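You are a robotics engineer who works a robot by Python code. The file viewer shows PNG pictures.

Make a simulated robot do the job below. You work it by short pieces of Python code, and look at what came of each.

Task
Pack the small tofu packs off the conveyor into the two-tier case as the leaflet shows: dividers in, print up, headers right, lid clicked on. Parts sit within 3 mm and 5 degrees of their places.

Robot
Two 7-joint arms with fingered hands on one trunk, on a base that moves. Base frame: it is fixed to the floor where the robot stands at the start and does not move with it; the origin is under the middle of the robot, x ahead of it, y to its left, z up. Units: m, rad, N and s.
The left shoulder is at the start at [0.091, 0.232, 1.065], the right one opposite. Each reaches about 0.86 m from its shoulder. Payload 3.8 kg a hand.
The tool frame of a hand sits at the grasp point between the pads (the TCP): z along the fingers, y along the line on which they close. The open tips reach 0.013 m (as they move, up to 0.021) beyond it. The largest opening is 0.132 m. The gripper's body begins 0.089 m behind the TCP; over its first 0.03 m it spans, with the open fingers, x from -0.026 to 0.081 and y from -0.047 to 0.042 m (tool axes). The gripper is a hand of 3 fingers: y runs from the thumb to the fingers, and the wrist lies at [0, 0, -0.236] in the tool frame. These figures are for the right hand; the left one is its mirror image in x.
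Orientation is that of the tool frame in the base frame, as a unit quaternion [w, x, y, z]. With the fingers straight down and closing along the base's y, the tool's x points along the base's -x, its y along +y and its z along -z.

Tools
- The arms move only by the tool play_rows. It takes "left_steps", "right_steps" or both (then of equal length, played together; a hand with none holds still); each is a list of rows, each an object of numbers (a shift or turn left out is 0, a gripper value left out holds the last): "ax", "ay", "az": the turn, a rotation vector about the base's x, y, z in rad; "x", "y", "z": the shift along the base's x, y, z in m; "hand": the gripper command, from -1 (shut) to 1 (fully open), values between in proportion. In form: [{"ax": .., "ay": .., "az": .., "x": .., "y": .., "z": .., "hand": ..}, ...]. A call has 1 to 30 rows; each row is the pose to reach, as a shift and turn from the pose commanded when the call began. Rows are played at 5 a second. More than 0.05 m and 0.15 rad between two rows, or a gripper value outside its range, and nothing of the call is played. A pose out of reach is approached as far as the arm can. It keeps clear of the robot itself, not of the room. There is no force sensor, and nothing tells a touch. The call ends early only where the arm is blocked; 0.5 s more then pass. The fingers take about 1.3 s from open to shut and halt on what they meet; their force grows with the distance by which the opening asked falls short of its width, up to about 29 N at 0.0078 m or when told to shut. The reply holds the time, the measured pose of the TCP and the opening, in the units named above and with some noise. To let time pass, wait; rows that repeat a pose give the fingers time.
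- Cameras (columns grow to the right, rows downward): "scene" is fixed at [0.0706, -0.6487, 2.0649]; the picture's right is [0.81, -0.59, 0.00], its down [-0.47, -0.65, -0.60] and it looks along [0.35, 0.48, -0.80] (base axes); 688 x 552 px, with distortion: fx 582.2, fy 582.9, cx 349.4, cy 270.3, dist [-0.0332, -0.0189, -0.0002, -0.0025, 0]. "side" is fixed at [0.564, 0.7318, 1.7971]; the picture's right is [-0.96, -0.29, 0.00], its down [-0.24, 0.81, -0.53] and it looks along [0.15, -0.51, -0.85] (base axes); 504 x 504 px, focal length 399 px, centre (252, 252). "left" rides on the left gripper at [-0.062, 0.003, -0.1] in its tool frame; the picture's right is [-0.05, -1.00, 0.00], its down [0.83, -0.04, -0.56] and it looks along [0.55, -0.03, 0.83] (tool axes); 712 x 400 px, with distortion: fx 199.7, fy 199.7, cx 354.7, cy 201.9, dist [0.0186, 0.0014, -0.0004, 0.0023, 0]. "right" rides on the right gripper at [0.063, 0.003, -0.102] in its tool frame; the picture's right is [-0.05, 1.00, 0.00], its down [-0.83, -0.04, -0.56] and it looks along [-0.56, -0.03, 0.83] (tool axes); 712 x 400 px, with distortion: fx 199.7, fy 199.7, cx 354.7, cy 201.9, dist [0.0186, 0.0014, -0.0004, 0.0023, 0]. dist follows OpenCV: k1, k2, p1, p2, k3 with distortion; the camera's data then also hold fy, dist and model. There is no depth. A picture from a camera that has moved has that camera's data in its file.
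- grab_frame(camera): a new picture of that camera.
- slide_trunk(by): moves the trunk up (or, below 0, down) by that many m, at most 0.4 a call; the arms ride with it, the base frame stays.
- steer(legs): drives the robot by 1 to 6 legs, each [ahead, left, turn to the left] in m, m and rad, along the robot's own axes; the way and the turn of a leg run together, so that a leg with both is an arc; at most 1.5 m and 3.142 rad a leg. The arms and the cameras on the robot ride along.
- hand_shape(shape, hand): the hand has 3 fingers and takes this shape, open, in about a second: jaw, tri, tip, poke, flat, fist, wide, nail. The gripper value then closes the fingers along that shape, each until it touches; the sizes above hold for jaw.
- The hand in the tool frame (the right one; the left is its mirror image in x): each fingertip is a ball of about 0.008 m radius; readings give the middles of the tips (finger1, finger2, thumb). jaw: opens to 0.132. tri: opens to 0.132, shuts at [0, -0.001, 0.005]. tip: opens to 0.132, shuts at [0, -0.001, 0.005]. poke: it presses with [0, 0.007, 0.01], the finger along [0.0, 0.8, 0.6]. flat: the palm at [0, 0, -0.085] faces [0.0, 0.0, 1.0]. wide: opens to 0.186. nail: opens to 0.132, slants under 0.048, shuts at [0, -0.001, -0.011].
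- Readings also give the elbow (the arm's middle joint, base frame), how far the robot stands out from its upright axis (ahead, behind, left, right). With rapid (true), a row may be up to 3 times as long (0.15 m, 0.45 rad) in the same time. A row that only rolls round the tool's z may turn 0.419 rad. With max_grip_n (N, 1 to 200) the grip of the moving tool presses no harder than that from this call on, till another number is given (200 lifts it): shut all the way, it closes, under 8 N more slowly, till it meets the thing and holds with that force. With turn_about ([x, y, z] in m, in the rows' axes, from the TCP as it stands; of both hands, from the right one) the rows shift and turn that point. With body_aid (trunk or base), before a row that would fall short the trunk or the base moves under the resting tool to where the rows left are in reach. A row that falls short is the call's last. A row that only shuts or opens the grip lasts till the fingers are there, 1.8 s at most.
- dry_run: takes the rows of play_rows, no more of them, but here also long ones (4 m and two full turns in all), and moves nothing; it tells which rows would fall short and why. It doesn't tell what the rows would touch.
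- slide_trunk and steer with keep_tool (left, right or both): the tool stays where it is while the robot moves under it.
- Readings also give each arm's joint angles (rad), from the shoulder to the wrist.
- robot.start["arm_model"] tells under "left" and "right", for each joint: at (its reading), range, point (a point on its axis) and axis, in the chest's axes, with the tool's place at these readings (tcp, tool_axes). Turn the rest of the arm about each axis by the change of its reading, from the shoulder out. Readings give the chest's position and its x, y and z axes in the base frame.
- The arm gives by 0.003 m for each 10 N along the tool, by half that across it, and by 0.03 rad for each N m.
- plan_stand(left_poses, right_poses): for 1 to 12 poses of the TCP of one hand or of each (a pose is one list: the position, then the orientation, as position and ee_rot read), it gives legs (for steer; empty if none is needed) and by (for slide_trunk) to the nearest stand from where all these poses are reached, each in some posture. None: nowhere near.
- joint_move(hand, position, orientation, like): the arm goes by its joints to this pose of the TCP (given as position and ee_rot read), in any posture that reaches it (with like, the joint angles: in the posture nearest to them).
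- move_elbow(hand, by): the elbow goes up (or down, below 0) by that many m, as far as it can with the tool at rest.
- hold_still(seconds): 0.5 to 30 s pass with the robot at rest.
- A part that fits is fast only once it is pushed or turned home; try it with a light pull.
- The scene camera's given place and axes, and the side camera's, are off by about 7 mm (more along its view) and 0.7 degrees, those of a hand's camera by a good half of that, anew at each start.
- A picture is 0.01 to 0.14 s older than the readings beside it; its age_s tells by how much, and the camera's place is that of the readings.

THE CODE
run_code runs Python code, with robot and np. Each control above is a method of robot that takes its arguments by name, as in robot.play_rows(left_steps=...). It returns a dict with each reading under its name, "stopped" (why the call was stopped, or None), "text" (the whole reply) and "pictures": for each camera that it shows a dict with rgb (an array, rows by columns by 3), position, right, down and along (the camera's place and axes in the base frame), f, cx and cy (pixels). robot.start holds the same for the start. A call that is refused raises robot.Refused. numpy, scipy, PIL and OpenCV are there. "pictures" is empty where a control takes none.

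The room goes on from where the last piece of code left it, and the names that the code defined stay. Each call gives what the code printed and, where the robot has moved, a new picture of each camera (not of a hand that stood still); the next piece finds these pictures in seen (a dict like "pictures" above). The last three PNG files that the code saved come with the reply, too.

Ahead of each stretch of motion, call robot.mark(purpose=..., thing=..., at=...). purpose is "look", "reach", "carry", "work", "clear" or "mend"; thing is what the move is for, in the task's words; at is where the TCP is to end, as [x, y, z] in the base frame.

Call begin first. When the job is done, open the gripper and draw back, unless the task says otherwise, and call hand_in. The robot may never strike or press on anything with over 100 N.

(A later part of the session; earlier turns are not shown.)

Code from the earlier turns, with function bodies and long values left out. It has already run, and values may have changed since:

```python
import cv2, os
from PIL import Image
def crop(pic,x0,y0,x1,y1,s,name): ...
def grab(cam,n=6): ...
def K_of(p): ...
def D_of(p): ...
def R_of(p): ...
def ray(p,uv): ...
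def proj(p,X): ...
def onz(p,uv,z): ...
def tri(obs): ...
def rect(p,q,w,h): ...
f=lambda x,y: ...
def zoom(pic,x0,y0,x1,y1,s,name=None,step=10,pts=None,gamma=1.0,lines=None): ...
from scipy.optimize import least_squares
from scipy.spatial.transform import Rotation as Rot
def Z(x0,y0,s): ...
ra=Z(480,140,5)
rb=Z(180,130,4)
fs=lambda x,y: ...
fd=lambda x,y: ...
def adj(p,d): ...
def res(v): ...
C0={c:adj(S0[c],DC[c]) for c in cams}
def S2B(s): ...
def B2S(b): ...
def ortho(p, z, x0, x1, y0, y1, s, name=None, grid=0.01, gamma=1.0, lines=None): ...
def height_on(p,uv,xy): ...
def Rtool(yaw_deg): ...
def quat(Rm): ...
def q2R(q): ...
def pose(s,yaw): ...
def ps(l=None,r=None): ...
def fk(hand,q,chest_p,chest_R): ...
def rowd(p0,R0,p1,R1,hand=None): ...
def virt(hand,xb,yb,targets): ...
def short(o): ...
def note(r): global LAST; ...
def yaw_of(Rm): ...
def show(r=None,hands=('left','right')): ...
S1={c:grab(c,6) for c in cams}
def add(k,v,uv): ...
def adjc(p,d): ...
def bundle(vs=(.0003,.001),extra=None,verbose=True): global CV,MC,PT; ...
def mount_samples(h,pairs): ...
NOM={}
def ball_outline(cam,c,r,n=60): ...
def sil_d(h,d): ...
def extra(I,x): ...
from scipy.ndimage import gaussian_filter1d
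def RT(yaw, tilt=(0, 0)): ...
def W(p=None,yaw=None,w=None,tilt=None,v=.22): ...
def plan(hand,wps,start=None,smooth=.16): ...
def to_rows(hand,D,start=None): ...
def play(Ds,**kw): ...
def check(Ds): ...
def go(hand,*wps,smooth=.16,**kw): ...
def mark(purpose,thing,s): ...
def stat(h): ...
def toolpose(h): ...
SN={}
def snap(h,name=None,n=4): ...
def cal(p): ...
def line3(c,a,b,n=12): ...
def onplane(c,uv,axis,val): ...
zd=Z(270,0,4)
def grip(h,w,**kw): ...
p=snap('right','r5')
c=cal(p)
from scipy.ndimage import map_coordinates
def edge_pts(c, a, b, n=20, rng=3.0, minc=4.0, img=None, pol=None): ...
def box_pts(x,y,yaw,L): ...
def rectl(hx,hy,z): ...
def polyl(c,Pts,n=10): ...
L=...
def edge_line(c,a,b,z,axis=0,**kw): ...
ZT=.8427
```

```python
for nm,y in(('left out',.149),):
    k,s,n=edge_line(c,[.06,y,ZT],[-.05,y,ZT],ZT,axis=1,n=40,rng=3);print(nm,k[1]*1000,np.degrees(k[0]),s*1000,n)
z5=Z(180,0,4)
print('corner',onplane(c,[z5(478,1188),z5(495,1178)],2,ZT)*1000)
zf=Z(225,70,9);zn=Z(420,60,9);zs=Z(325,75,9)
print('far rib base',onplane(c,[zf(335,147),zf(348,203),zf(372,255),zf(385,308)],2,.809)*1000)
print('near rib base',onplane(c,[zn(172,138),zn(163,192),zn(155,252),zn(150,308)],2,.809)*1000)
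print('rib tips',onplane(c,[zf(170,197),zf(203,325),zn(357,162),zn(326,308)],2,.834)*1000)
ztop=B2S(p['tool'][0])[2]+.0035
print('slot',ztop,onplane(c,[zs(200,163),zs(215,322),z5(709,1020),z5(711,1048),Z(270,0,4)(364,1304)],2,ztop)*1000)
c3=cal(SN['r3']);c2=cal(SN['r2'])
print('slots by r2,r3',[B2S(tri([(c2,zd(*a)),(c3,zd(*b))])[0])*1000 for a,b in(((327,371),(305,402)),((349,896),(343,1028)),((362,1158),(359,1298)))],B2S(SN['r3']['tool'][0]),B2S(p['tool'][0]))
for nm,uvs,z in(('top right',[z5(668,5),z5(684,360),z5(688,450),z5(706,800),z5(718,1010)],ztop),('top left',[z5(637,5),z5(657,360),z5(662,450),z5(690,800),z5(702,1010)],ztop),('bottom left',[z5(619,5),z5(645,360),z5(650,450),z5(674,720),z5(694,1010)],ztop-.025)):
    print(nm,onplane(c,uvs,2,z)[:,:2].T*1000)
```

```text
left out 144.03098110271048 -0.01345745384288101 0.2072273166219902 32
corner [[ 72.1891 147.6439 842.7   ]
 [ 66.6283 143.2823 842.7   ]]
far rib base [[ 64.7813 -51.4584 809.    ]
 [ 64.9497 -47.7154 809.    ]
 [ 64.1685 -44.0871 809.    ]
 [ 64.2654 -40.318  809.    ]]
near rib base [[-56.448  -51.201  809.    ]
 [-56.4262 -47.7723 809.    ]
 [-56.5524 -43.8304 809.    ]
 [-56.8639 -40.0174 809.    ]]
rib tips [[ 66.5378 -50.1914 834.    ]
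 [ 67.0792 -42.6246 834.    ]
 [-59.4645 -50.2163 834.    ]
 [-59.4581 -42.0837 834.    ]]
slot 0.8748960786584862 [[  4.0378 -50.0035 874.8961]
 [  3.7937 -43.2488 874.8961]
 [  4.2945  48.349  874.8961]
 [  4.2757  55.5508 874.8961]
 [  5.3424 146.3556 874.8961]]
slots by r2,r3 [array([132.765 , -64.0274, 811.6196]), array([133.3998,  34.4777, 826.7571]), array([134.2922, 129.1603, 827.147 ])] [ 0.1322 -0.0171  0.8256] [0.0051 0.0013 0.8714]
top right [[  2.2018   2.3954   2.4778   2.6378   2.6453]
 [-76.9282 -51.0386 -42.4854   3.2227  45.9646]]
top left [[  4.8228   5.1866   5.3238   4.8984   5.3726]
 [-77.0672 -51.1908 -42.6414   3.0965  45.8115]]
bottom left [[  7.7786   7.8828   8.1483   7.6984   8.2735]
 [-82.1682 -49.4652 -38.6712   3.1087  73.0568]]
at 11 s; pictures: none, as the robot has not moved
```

```python
def to_tool(p,Xs):
    pt,Rt=p['tool'];return (S2B(Xs)-pt)@Rt
def from_tool(p,Xt):
    pt,Rt=p['tool'];return B2S(np.array(Xt)@Rt.T+pt)
# divider mid-plane: near slot top, far end top, far end bottom, near end bottom
DIV=to_tool(p,np.array([[.00375,-.04705,.877],[.0044,.1405,.877],[.0069,.1405,.852],[.0059,-.139,.852]]))
go('right',W([.0015,.0016,.866],89.95,tilt=(0,5.7),v=.05));stat('right')
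p=snap('right','r6');c=cal(p)
def walls(c,x0,ZT,y0=-.095,y1=.0,hw=(.0675,.064)):
    ks=[]
    for x in(x0+hw[0],x0+hw[1],x0-hw[1],x0-hw[0]):
        k,s,n=edge_line(c,[x,y0,ZT],[x,y1,ZT],ZT,n=40,rng=2.6);ks.append(k);print('  x(0) %.2f slope %.2f sd %.2f n %d'%(k[1]*1000,np.degrees(k[0]),s*1000,n))
    k=np.mean(ks,0);print('centre x(0) %.2f slope %.2f'%(k[1]*1000,np.degrees(k[0])));return k
walls(c,.0038,.8435)
print(from_tool(p,DIV)*1000)
zoom(p,180,0,520,330,4,'b.png',gamma=.6);
```

```text
!! None ["right joints allow a turn about the tool's z of: [4.363, -1.745]"]
t 12.2 right cmd [ 0.0015  0.0016  0.866  89.95    0.      5.7     0.    ] err mm [ 0.4 -0.4  0.7] deg [ 0.05 -0.17 -0.05] w 0.0005 
  tips [[0.0119, 0.0059, 0.0046], [-0.0122, 0.0051, 0.0051], [-0.0005, -0.0065, 0.0028]] q [2.03, 0.71, -1.173, 2.131, 1.77, -1.628, -1.257] chest z 1.048
snap r6 read [ 0.4 -0.4  0.7] [ 0.05 -0.17 -0.05] cam [1.5 1.5 0.8] [ 0.05  0.01 -0.14]
  x(0) 70.35 slope 0.08 sd 0.06 n 32
  x(0) 66.43 slope 0.11 sd 0.02 n 10
  x(0) -61.67 slope 0.12 sd 0.04 n 13
Traceback (most recent call last):
  File "code29", line 13, in walls
    k,s,n=edge_line(c,[x,y0,ZT],[x,y1,ZT],ZT,n=40,rng=2.6);ks.append(k);print('  x(0) %.2f slope %.2f sd %.2f n %d'%(k[1]*1000,np.degrees(k[0]),s*1000,n))
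          ~~~~~~~~~^^^^^^^^^^^^^^^^^^^^^^^^^^^^^^^^^^^^^^^
  File "code27", line 3, in edge_line
    q,T,N=edge_pts(c,a,b,**kw);X=onplane(c,q,2,z);o=1-axis
                                 ~~~~~~~^^^^^^^^^
  File "code23", line 3, in onplane
    d=ray(c,uv)@RS;o=B2S(c['position']);t=(val-o[axis])/d[:,axis];return o+d*t[:,None]
      ~~~^^^^^^
  File "code3", line 8, in ray
    n=cv2.undistortPoints(uv,K_of(p),D_of(p)).reshape(-1,2)
      ~~~~~~~~~~~~~~~~~~~^^^^^^^^^^^^^^^^^^^^
cv2.error: OpenCV(4.12.0) /io/opencv/modules/calib3d/src/undistort.dispatch.cpp:347: error: (-215:Assertion failed) CV_IS_MAT(_src) && CV_IS_MAT(_dst) && (_src->rows == 1 || _src->cols == 1) && (_dst->rows == 1 || _dst->cols == 1) && _src->cols + _src->rows - 1 == _dst->rows + _dst->cols - 1 && (CV_MAT_TYPE(_src->type) == CV_32FC2 || CV_MAT_TYPE(_src->type) == CV_64FC2) && (CV_MAT_TYPE(_dst->type) == CV_32FC2 || CV_MAT_TYPE(_dst->type) == CV_64FC2) in function 'cvUndistortPointsInternal'
at 12 s; pictures: scene, right, side
```

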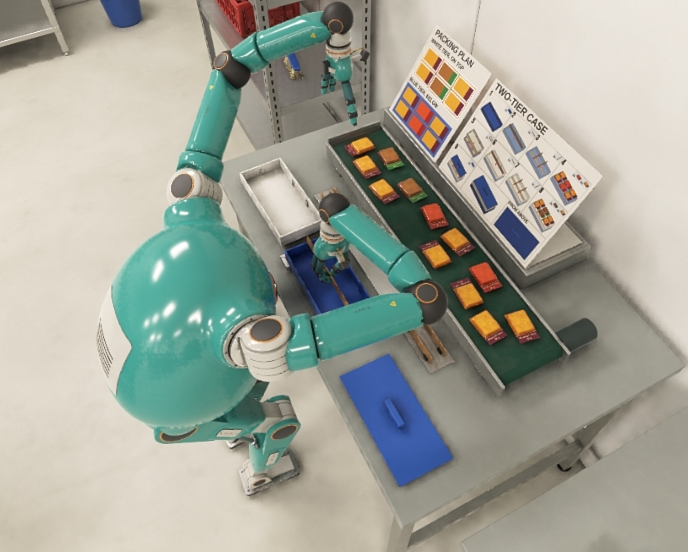

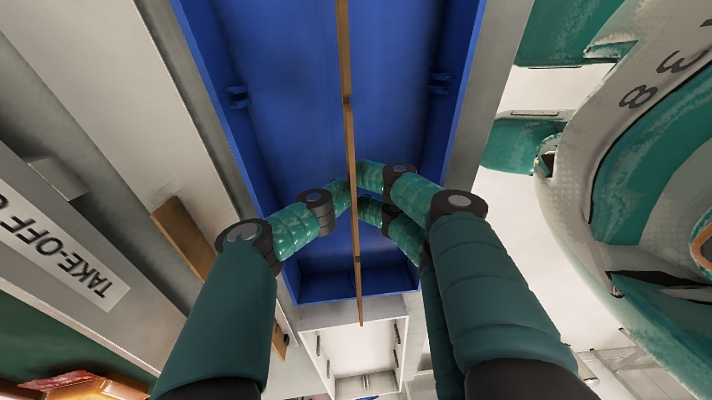

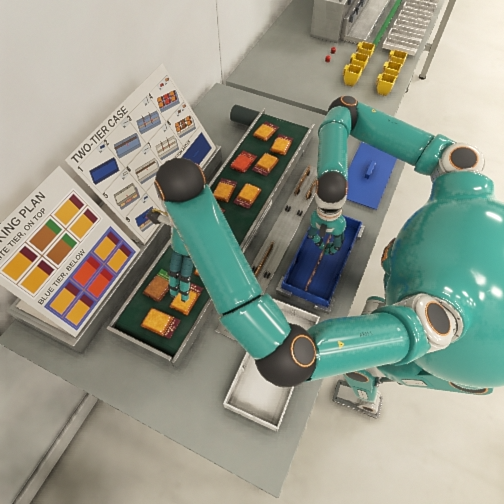

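```python
def seg_res(c,a,b,q):
    # signed pixel distance of points q from the projected 3D line a-b (station frame)
    d=ray(c,q);A=S2B(a)-c['position'];B=S2B(b)-c['position'];n=np.cross(A,B);n/=np.linalg.norm(n)
    return (d@n)*c['f']
def fit_edges(views,segfun,x0,sig,rngs=(6,3,2,1.5),verbose=True,mask=None,minc=4.,n=30):
    x0=np.array(x0,float);x=x0.copy();sig=np.array(sig,float)
    for rg in rngs:
        obs=[]
        for vi,c in enumerate(views):
            for si,(a,b,pol) in enumerate(segfun(x)):
                q,T,N=edge_pts(c,a,b,n=n,rng=rg,pol=pol,minc=minc)
                if len(q) and mask is not None:
                    k=mask(c,q,si);q=q[k]
                if len(q)>2:obs.append((vi,si,q))
        def res(z):
            S=segfun(x0+z*sig)
            return np.concatenate([seg_res(views[vi],S[si][0],S[si][1],q)/.3 for vi,si,q in obs]+[z])
        sol=least_squares(res,(x-x0)/sig,loss='cauchy' if rg<4 else 'soft_l1');x=x0+sol.x*sig
    if verbose:
        S=segfun(x);print('  segs',[(si,len(q),round(float(np.median(seg_res(views[vi],S[si][0],S[si][1],q))),2)) for vi,si,q in obs])
    return x
def hand_mask(c,q,si=None):
    # drop points next to the teal fingers or their dark joints
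    im=c['rgb'].astype(int);teal=(im[...,1]>im[...,0]+12)&(im[...,1]>im[...,2]-12)
    m=cv2.dilate(teal.astype(np.uint8),np.ones((9,9),np.uint8));qi=np.round(q).astype(int)
    return m[qi[:,1],qi[:,0]]==0
BR=np.array([-.7,0,.7]);LUM=np.array([.577,.577,.577])
TD=dict(hx=.0673,hy=.1448,t=.004)
def rim_segs(x,blue=True):
    hx,hy,t=TD['hx'],TD['hy'],TD['t'];o=box_pts(x[0],x[1],x[2],rectl(hx,hy,x[3]));i=box_pts(x[0],x[1],x[2],rectl(hx-t,hy-t,x[3]))
    # outline runs clockwise seen from above; the normal points inward in the picture
    return [(o[k],o[k+1],BR if blue else LUM) for k in range(4)]+[(i[k],i[k+1],-LUM) for k in range(4)]
xt=fit_edges([c],rim_segs,[.0025,.001,0,.8435],[.003,.003,.5,.003],mask=hand_mask);print(xt)
print(from_tool(p,DIV)*1000)
L=sum([polyl(c,[a,b],40) for a,b,_ in rim_segs(xt)],[])
zoom(p,170,0,510,330,4,'a.png',gamma=.6,lines=L)
Image.fromarray(np.hstack([zoom(p,210,70,270,125,9,gamma=.5),zoom(p,410,55,470,110,9,gamma=.5),zoom(p,325,75,370,130,9,gamma=.7)])).save('c.png')
zoom(p,320,250,400,330,12,'b.png',gamma=.45);
```

```text
segs [(0, 17, 0.14), (2, 9, 0.21), (3, 28, -0.0), (4, 17, -0.15), (6, 10, -0.2), (7, 29, -0.0)]
[ 0.0024 -0.0011 -0.0399  0.8447]
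[[   1.6708  -46.2727  872.4106]
 [   2.3236  141.2773  872.4493]
 [   2.4559  141.2907  847.3249]
 [   1.4519 -138.2093  847.2703]]
at 12 s; pictures: a.png, c.png, b.png
```

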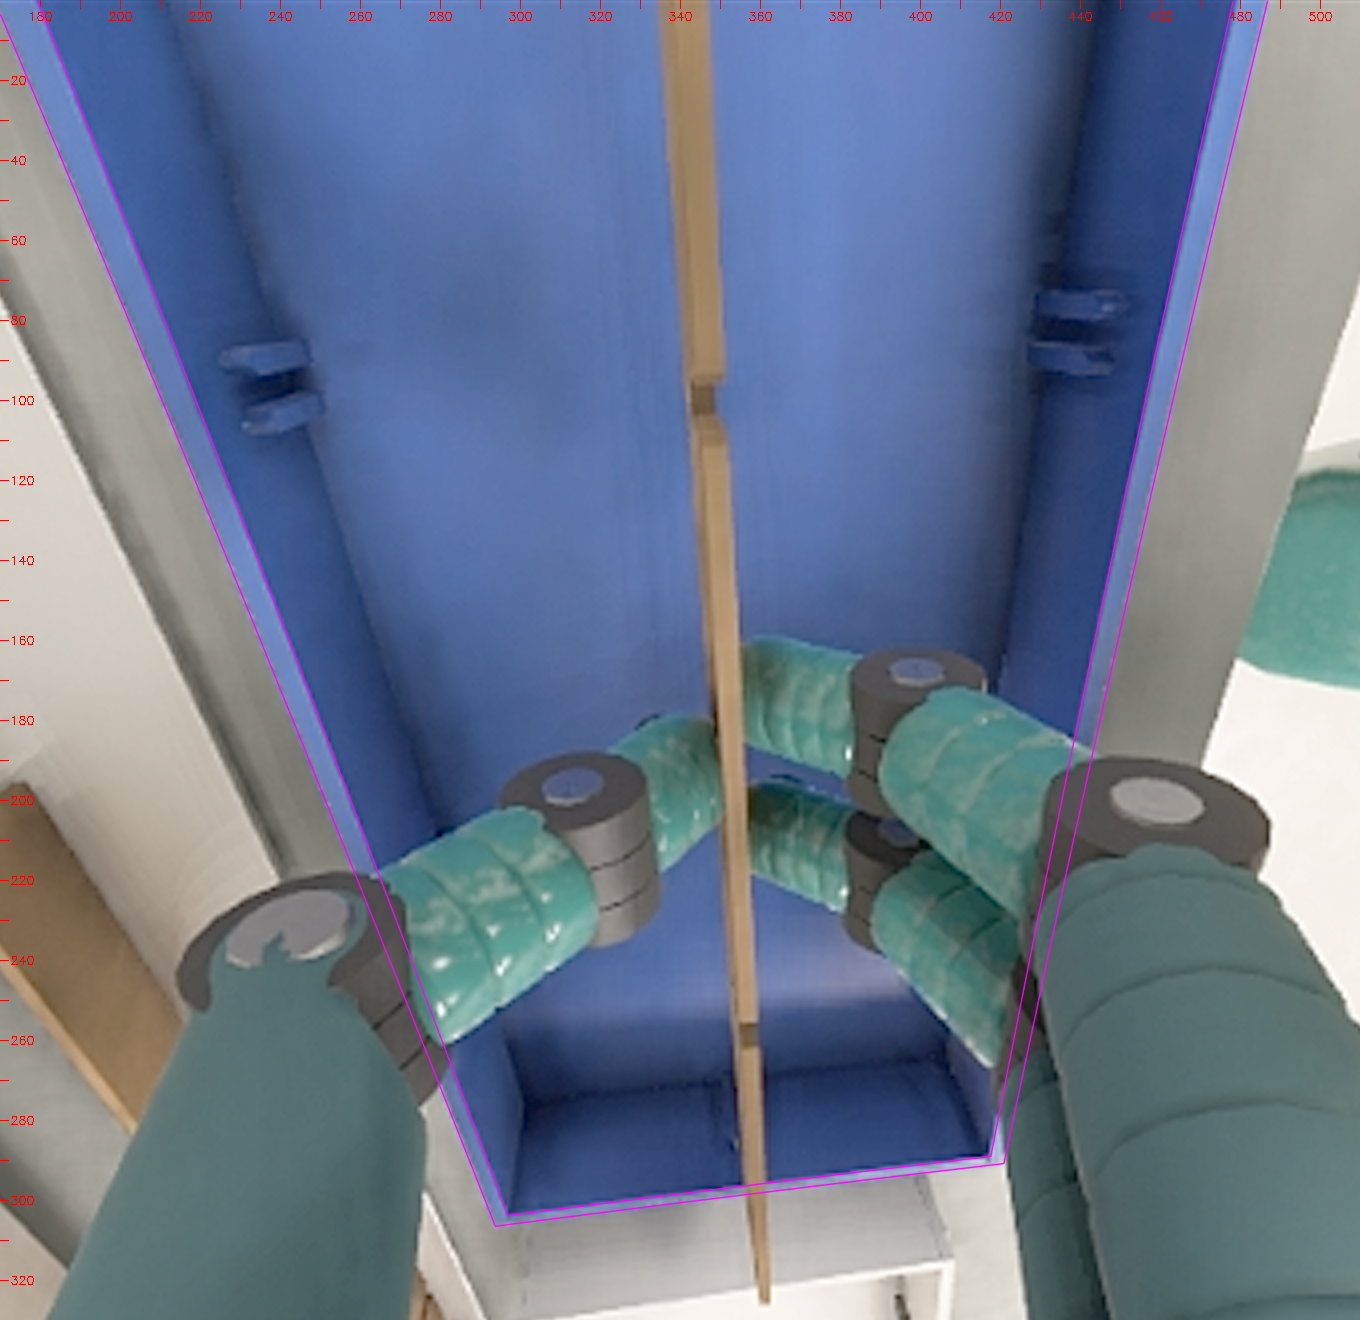

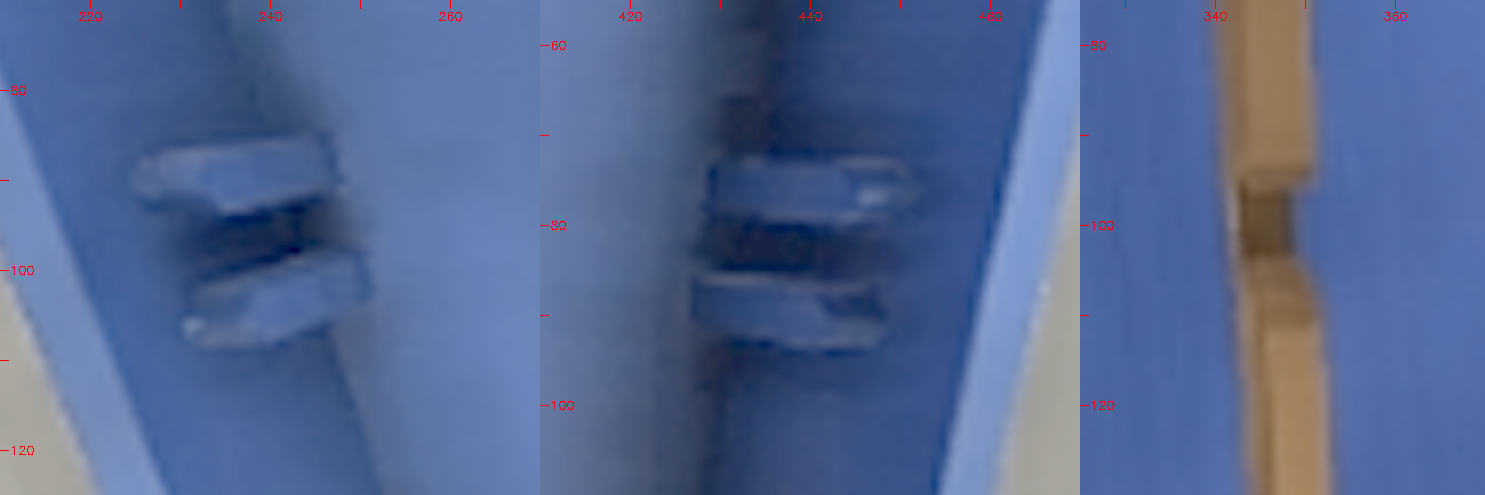

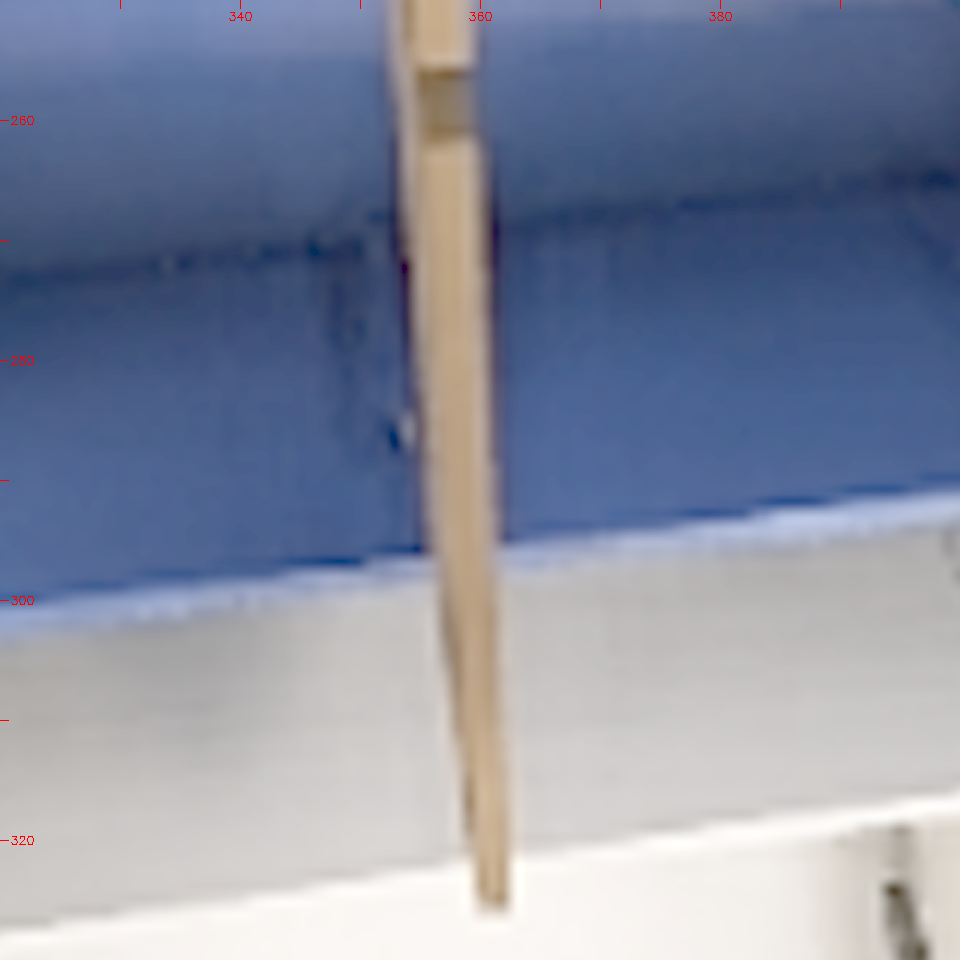

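```python
zf=Z(210,70,9);zn=Z(410,55,9)
print('far rib base',onplane(c,[zf(327,135),zf(337,193),zf(362,250),zf(372,303)],2,.811)*1000)
print('near rib base',onplane(c,[zn(172,158),zn(168,215),zn(153,274),zn(152,333)],2,.811)*1000)
print('rib shoulder',onplane(c,[zf(190,147),zf(215,213),zf(225,280),zf(245,347),zn(305,158),zn(310,223),zn(280,284),zn(290,352)],2,.832)*1000)
print('floor',onplane(c,[Z(170,0,4)(*q) for q in[(1100,10),(1050,390),(1010,640)]],0,.0024-.0635)*1000)
Image.fromarray(np.hstack([zoom(SN['r5'],170,175,230,270,8,gamma=.8),zoom(SN['r6'],142,185,202,280,8,gamma=.8),zoom(SN['r5'],260,285,320,380,8,gamma=.8)])).save('a.png')
```

```text
far rib base [[ 62.014  -52.3335 811.    ]
 [ 62.5593 -48.8085 811.    ]
 [ 62.0543 -45.1739 811.    ]
 [ 62.5054 -41.7364 811.    ]]
near rib base [[-57.205  -52.4257 811.    ]
 [-57.4977 -48.8591 811.    ]
 [-56.9556 -45.1035 811.    ]
 [-57.5101 -41.1466 811.    ]]
rib shoulder [[ 62.7652 -52.7864 832.    ]
 [ 62.6479 -49.2841 832.    ]
 [ 63.4413 -45.6397 832.    ]
 [ 63.6541 -41.8204 832.    ]
 [-57.157  -52.5284 832.    ]
 [-58.25   -48.9355 832.    ]
 [-56.9269 -45.6049 832.    ]
 [-58.4351 -41.5442 832.    ]]
floor [[-61.1    -85.2559 810.2818]
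 [-61.1    -37.724  813.3249]
 [-61.1      8.6495 812.0774]]
at 12 s; pictures: a.png
```

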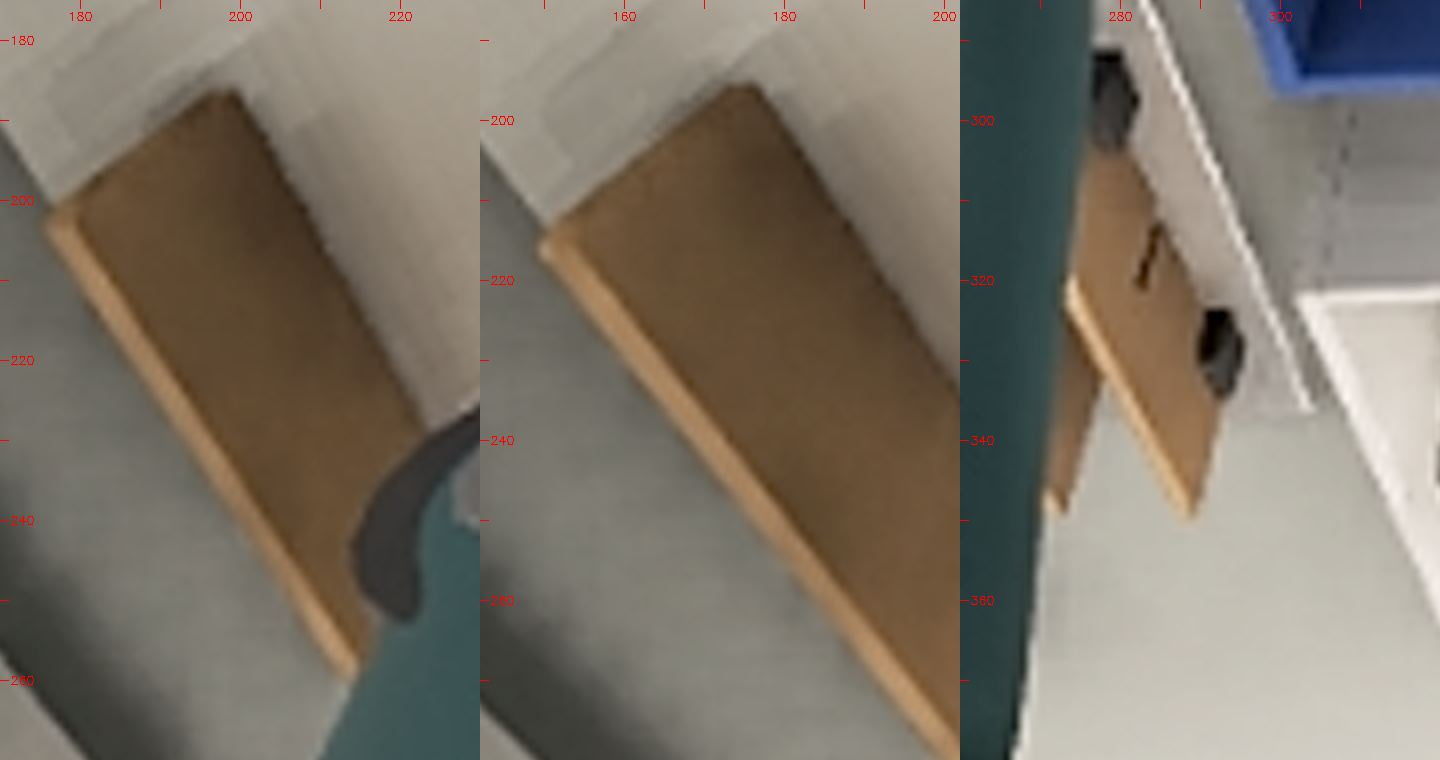

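```python
go('right',W([.0020,.0008,.8655],90.1,v=.02),W([.0020,.0008,.857],v=.02),smooth=.1);stat('right')
p=snap('right','r7');c=cal(p)
xt=fit_edges([c],rim_segs,[.0025,.000,0,.8445],[.003,.003,.5,.003],mask=hand_mask);print(xt)
print(from_tool(p,DIV)*1000)
def ribs_y(c,xt,zb,side_list,yn,axis=1):
    # four edges of a rib pair, at the ribs' faces; returns the groove's centre along the wall
    out=[]
    for xw in side_list:
        s=np.arange(-.009,.009,.00005);pr=0
        for z in np.linspace(zb+.004,zb+.017,12):
            X=np.c_[np.full(len(s),xw),yn+s,np.full(len(s),z)] if axis==1 else np.c_[yn+s,np.full(len(s),xw),np.full(len(s),z)]
            uv=proj(c,S2B(X));pr=pr+map_coordinates(c['rgb'].astype(np.float32).sum(2),[uv[:,1],uv[:,0]],order=1)
        g=np.gradient(gaussian_filter1d(pr,4));best=[]
        f=lambda y:np.interp(y,s,g)
        cs=np.arange(-.003,.003,.00002);sc=f(cs-.0054)-f(cs-.00185)+f(cs+.00185)-f(cs+.0054)
        out.append(yn+cs[sc.argmax()])
    return np.array(out)
print('ribs',ribs_y(c,xt,xt[3]-.034,[xt[0]+.0598,xt[0]-.0598],-.047)*1000)
Image.fromarray(np.hstack([zoom(SN['r6'],320,0,400,335,4,gamma=.6),zoom(p,320,0,400,335,4,gamma=.6)])).save('a.png')
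```

```text
!! None ["right joints allow a turn about the tool's z of: [4.363, -1.745]"]
t 13.2 right cmd [ 0.002   0.0008  0.857  90.1     0.      5.7     0.    ] err mm [2.6 0.2 1.2] deg [-0.04 -0.25 -0.19] w 0.0005 
  tips [[0.0119, 0.0059, 0.0046], [-0.0122, 0.0051, 0.0051], [-0.0005, -0.0065, 0.0028]] q [2.023, 0.716, -1.199, 2.136, 1.751, -1.607, -1.264] chest z 1.0481
snap r7 read [2.6 0.2 1.2] [-0.04 -0.25 -0.19] cam [2.5 1.4 0.3] [ 0.02 -0.21 -0.27]
  segs [(0, 16, 0.12), (2, 9, 0.31), (3, 28, 0.04), (4, 17, -0.14), (6, 9, -0.2), (7, 29, -0.0)]
[ 0.0036 -0.0005 -0.0253  0.8443]
[[   3.7051  -46.8004  863.4746]
 [   4.3299  140.7496  863.3657]
 [   4.5297  140.7431  838.2418]
 [   3.5673 -138.757   838.407 ]]
ribs [-46.8  -46.64]
at 13 s; pictures: scene, right, side, a.png
```

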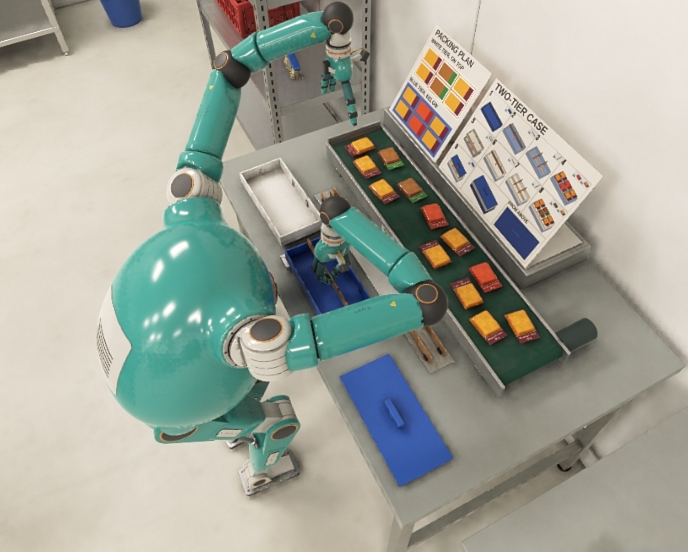

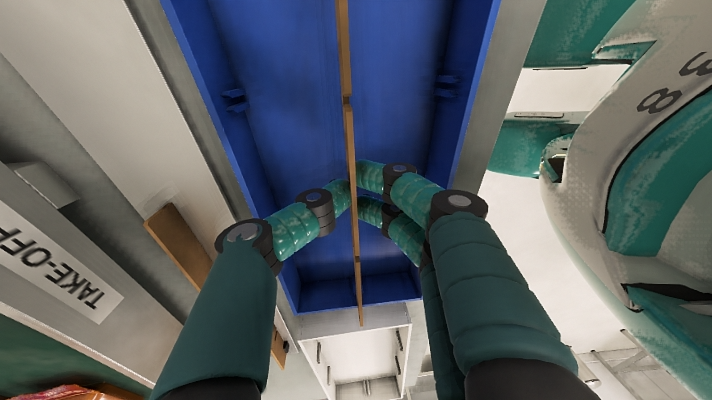

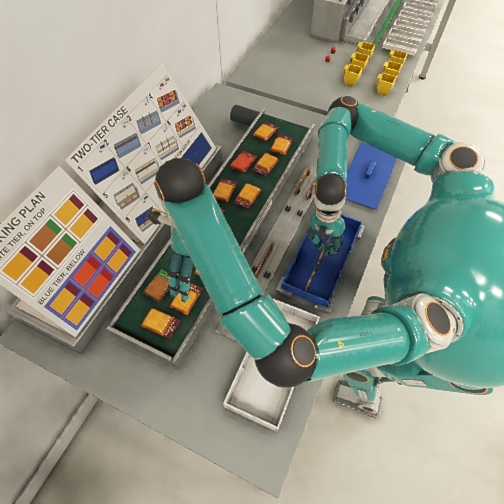

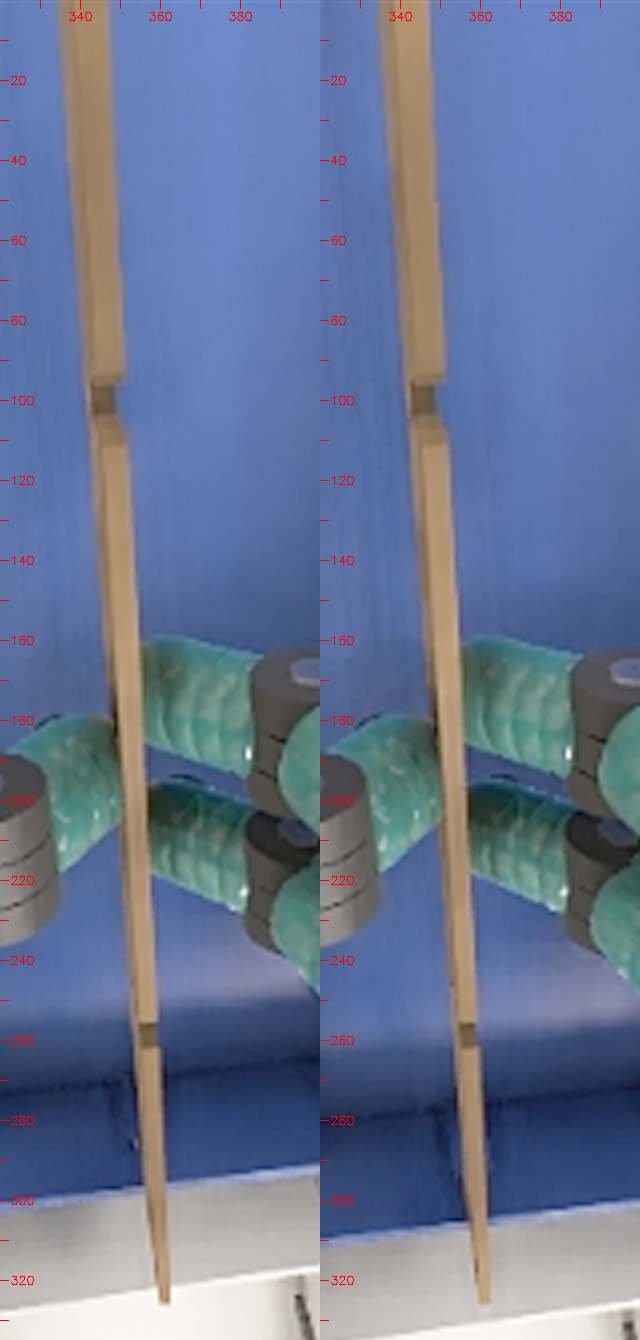

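```python
go('right',W([.0017,.0008,.850],90.2,v=.02),W([.0017,.0008,.8265],v=.025),smooth=.1);stat('right')
p=snap('right','r8');c=cal(p)
xt=fit_edges([c],rim_segs,[.0030,.000,0,.8445],[.003,.003,.5,.003],mask=hand_mask);print(xt)
print(from_tool(p,DIV)*1000)
Image.fromarray(np.hstack([zoom(SN['r7'],320,0,400,345,4,gamma=.6),zoom(p,320,0,400,345,4,gamma=.6)])).save('a.png')
```

```text
!! None ["right joints allow a turn about the tool's z of: [4.363, -1.745]"]
t 15.1 right cmd [ 0.0017  0.0008  0.8265 90.2     0.      5.7     0.    ] err mm [2.1 0.8 2.9] deg [ 0.05 -0.17  0.11] w 0.001 
  tips [[0.0119, 0.0059, 0.0046], [-0.0122, 0.0051, 0.0051], [-0.0005, -0.0065, 0.0028]] q [1.97, 0.702, -1.241, 2.145, 1.676, -1.581, -1.271] chest z 1.0481
snap r8 read [2.1 0.8 2.9] [ 0.05 -0.17  0.11] cam [ 1.8 -0.6  3.1] [ 0.14 -0.14  0.11]
  segs [(0, 12, 0.13), (2, 7, 0.24), (3, 27, 0.0), (4, 14, -0.14), (6, 7, -0.35), (7, 28, 0.0)]
[ 0.0037 -0.0016 -0.0477  0.8445]
[[   3.1823  -47.5314  835.1064]
 [   2.3621  140.0177  835.3623]
 [   2.5288  140.0614  810.2382]
 [   3.7199 -139.4376  809.8597]]
at 15 s; pictures: scene, right, side, a.png
```

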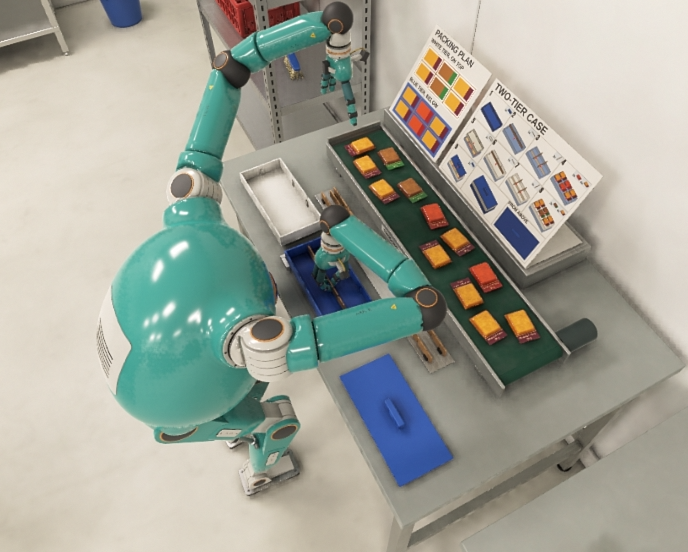

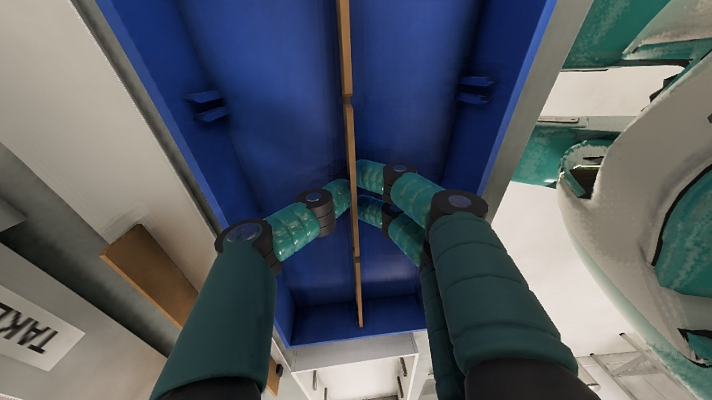

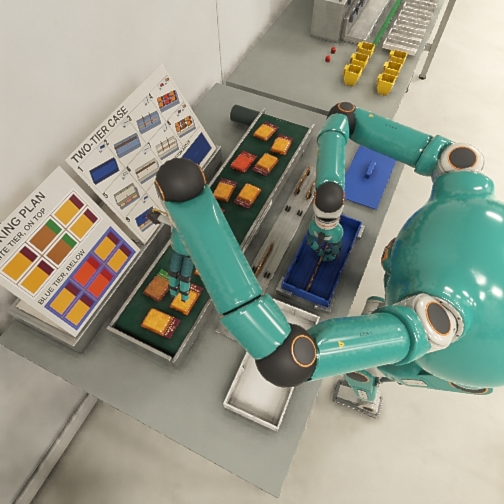

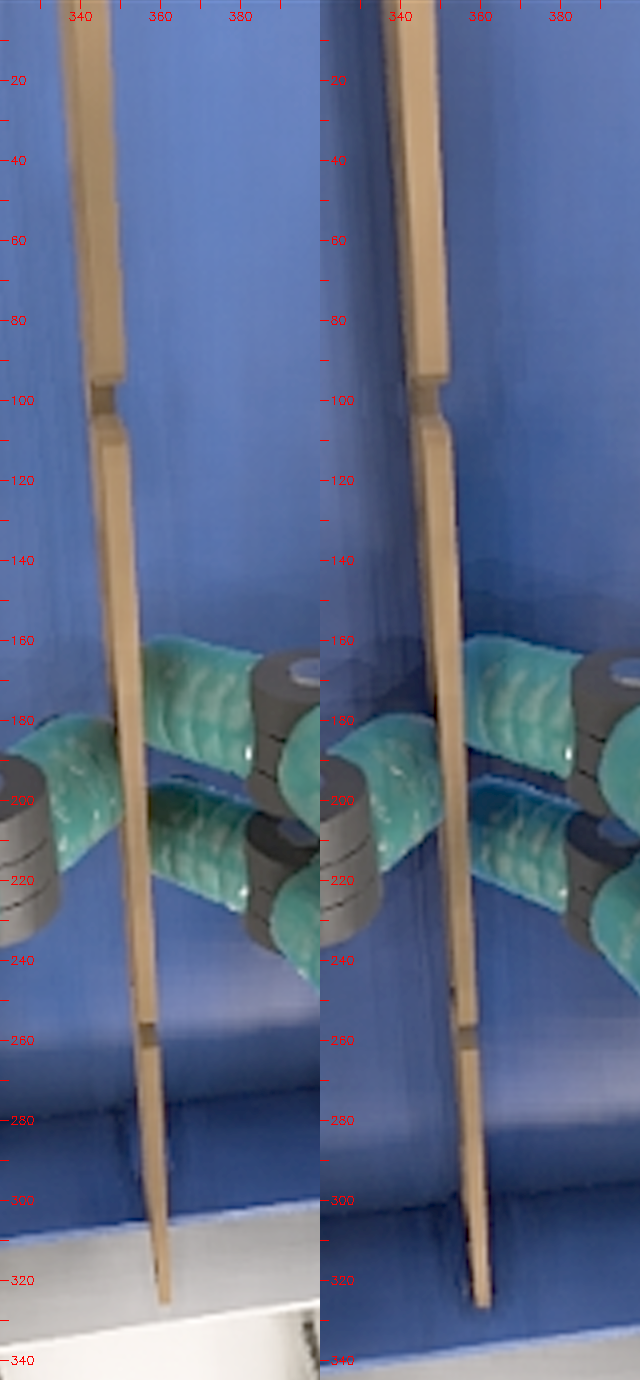

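```python
def rel(name,x0=(.003,0,0,.8445),h='right',segs=None):
    p=snap(h,name);c=cal(p);xt=fit_edges([c],segs or rim_segs,x0,[.003,.003,.5,.003],mask=hand_mask,verbose=False)
    print('   rim',xt,' TCP above rim mm %.2f'%((B2S(p['tool'][0])[2]-xt[3])*1000));return p,c,xt
print('before %.2f'%((B2S(p['tool'][0])[2]-xt[3])*1000))
mark('work','long divider',[.0017,.0008,.8235])
go('right',W([.0017,.0008,.8235],v=.02),smooth=.05);p,c,xt=rel('r9')
go('right',W([.0017,.0008,.8315],v=.02),smooth=.05);p,c,xt=rel('r10')
Image.fromarray(np.hstack([zoom(SN[k],320,0,400,345,4,gamma=.6) for k in('r8','r9','r10')])).save('a.png')
```

```text
before -15.01
!! None ["right joints allow a turn about the tool's z of: [4.363, -1.745]"]
snap r9 read [2.2 0.8 5.4] [-0.03 -0.26  0.12] cam [2.3 1.5 4.9] [ 0.1  -0.23 -0.  ]
   rim [ 0.0038 -0.0015 -0.0305  0.8441]  TCP above rim mm -15.49
!! None ["right joints allow a turn about the tool's z of: [4.363, -1.745]"]
snap r10 read [1.7 0.1 0.9] [ 0.05 -0.17  0.11] cam [2.2 1.8 0.8] [ 0.11 -0.14  0.04]
   rim [ 0.0035 -0.001  -0.105   0.8449]  TCP above rim mm -12.52
at 17 s; pictures: scene, right, side, a.png
```

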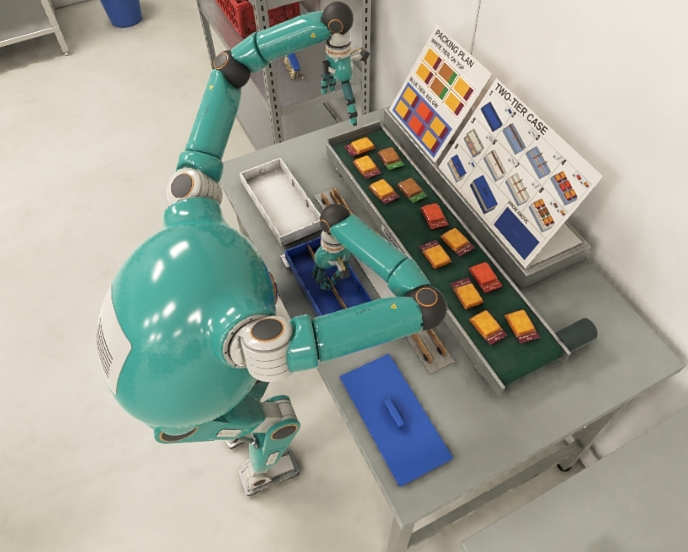

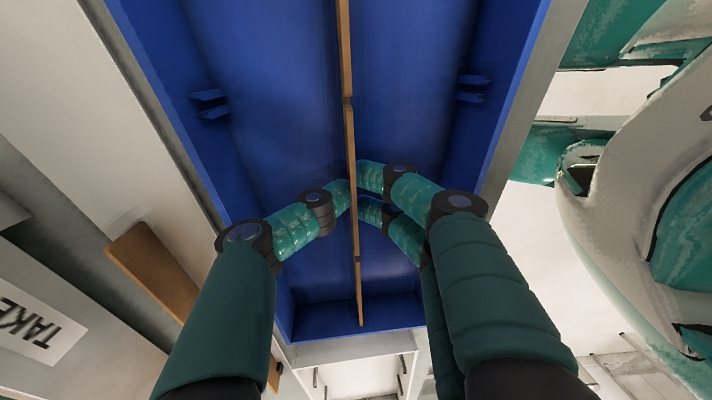

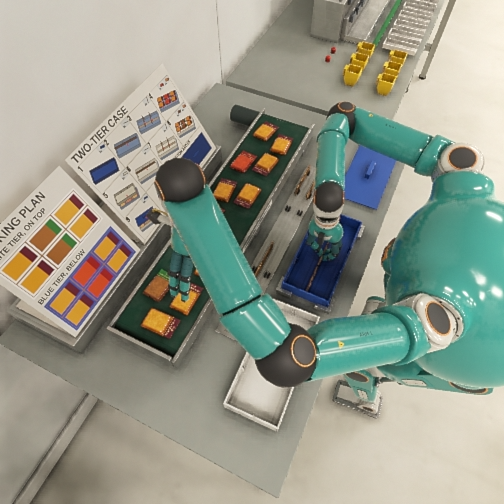

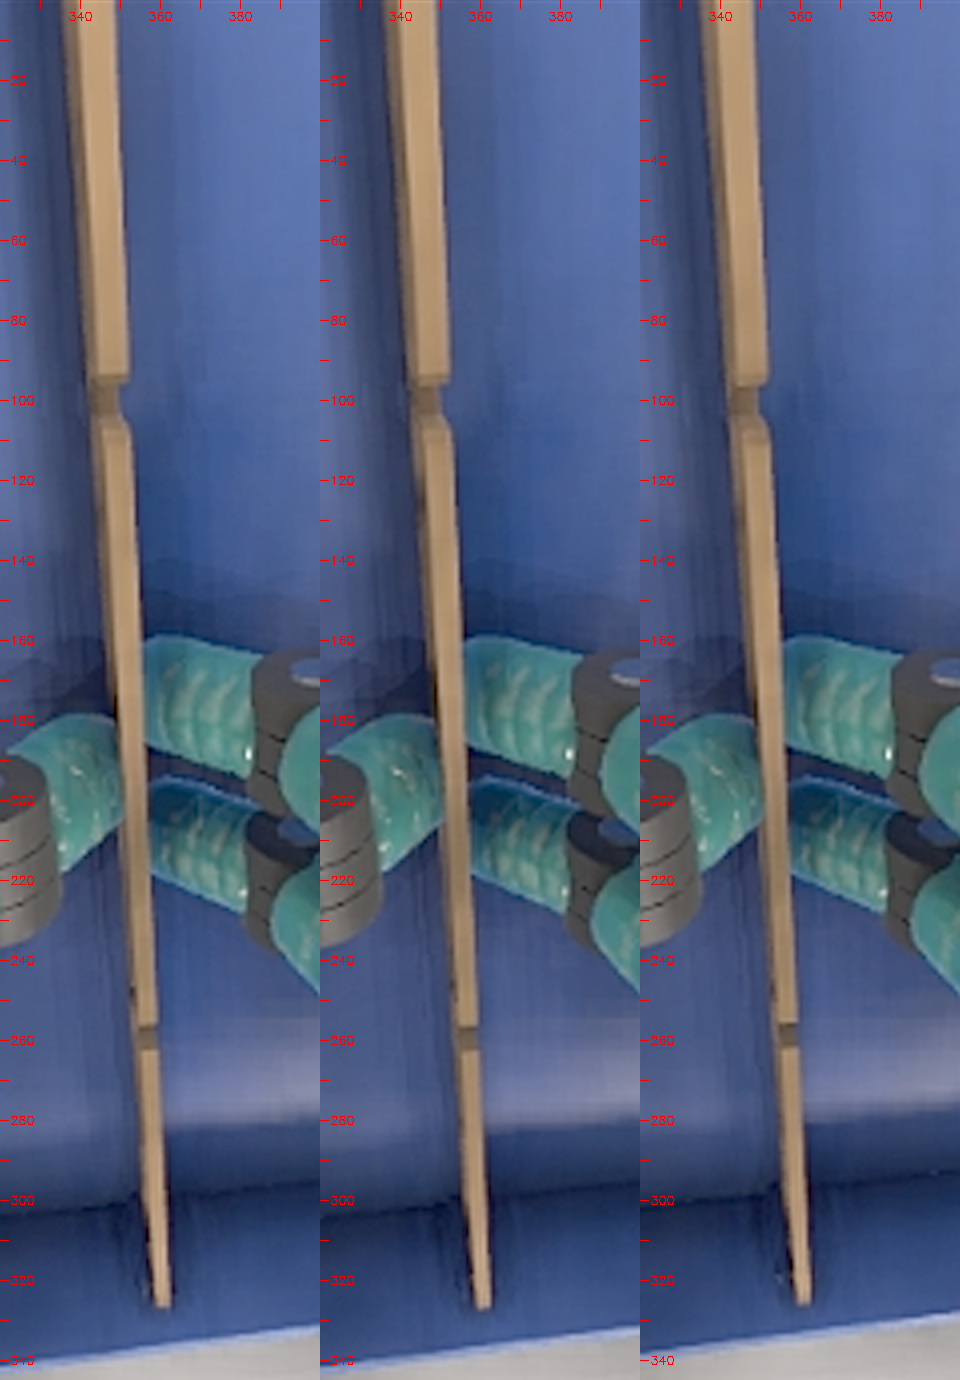

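```python
go('right',W([.0017,.0008,.8265],v=.02),smooth=.05);p,c,xt=rel('r11')
ct=adjc(NOM['right'],MC['right'])
def tool_on_x(ct,uv,x):
    d=ray(ct,uv)[0];t=(x-ct['position'][0])/d[0];return (ct['position']+d*t)*1000
for nm,uv,x in(('closed thumb distal',(313,196.3),.0085),('closed f1 distal',(399.3,167.5),.0205),('closed thumb mid',(242.5,230),.0105),('closed f1 mid',(459.3,200),.0225),
  ('w22 thumb distal',zd(84,788),.0085),('w22 f1 distal',zd(615,668),.0205),('w22 thumb mid',(219,238),.0105),('w22 f1 mid',(488,203),.0225),
  ('open thumb distal',rb(104,290),.0085),('open f1 distal',ra(157,146),.0205),('open f1 mid',ra(315,367),.0225)):
    print(nm,tool_on_x(ct,uv,x))
c5=cal(SN['r5'])
zq=Z(260,285,8)
print('cross divider, near-left, on its face');print(onplane(c5,[zq(1192-960,517),zq(1160-960,222),zq(1140-960,290),zq(1075-960,290)],0,.1225)*1000)
print('clip',onplane(c5,[zq(1215-960,310),zq(1232-960,308),zq(1243-960,355),zq(1225-960,398),zq(1200-960,355)],0,.119)*1000)
zoom(C0['right'],295,222,355,256,20,'a.png')
zoom(S1['right'],245,170,325,210,16,'b.png')
zoom(SN['r3'],315,285,385,375,12,'c.png',gamma=.6);
```

```text
!! None ["right joints allow a turn about the tool's z of: [4.363, -1.745]"]
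snap r11 read [0.8 0.  2.8] [ 0.04 -0.16  0.03] cam [1.8 0.5 1.2] [ 0.14 -0.24 -0.02]
   rim [ 0.0031 -0.0011 -0.1609  0.8435]  TCP above rim mm -15.00
closed thumb distal [  8.5    -18.6879 -14.5188]
closed f1 distal [ 20.5     23.3291 -11.8956]
closed thumb mid [ 10.5    -40.9459 -40.4019]
closed f1 mid [ 22.5     36.404  -43.9433]
w22 thumb distal [  8.5    -29.7281 -14.2789]
w22 f1 distal [ 20.5     34.3186 -12.6825]
w22 thumb mid [ 10.5    -47.7201 -44.3596]
w22 f1 mid [ 22.5     44.0682 -46.2806]
open thumb distal [  8.5    -71.3098 -16.0549]
open f1 distal [ 20.5     68.7021 -19.4327]
open f1 mid [ 22.5     55.5393 -52.4431]
cross divider, near-left, on its face
[[122.5    302.447  833.0875]
 [122.5    244.9155 806.9713]
 [122.5    244.6025 819.3129]
 [122.5    217.0576 832.6175]]
clip [[119.     276.9494 807.5786]
 [119.     286.7884 802.5441]
 [119.     300.5444 805.2306]
 [119.     295.3546 815.4935]
 [119.     274.6993 816.818 ]]
at 17 s; pictures: scene, right, side, a.png, b.png, c.png
```

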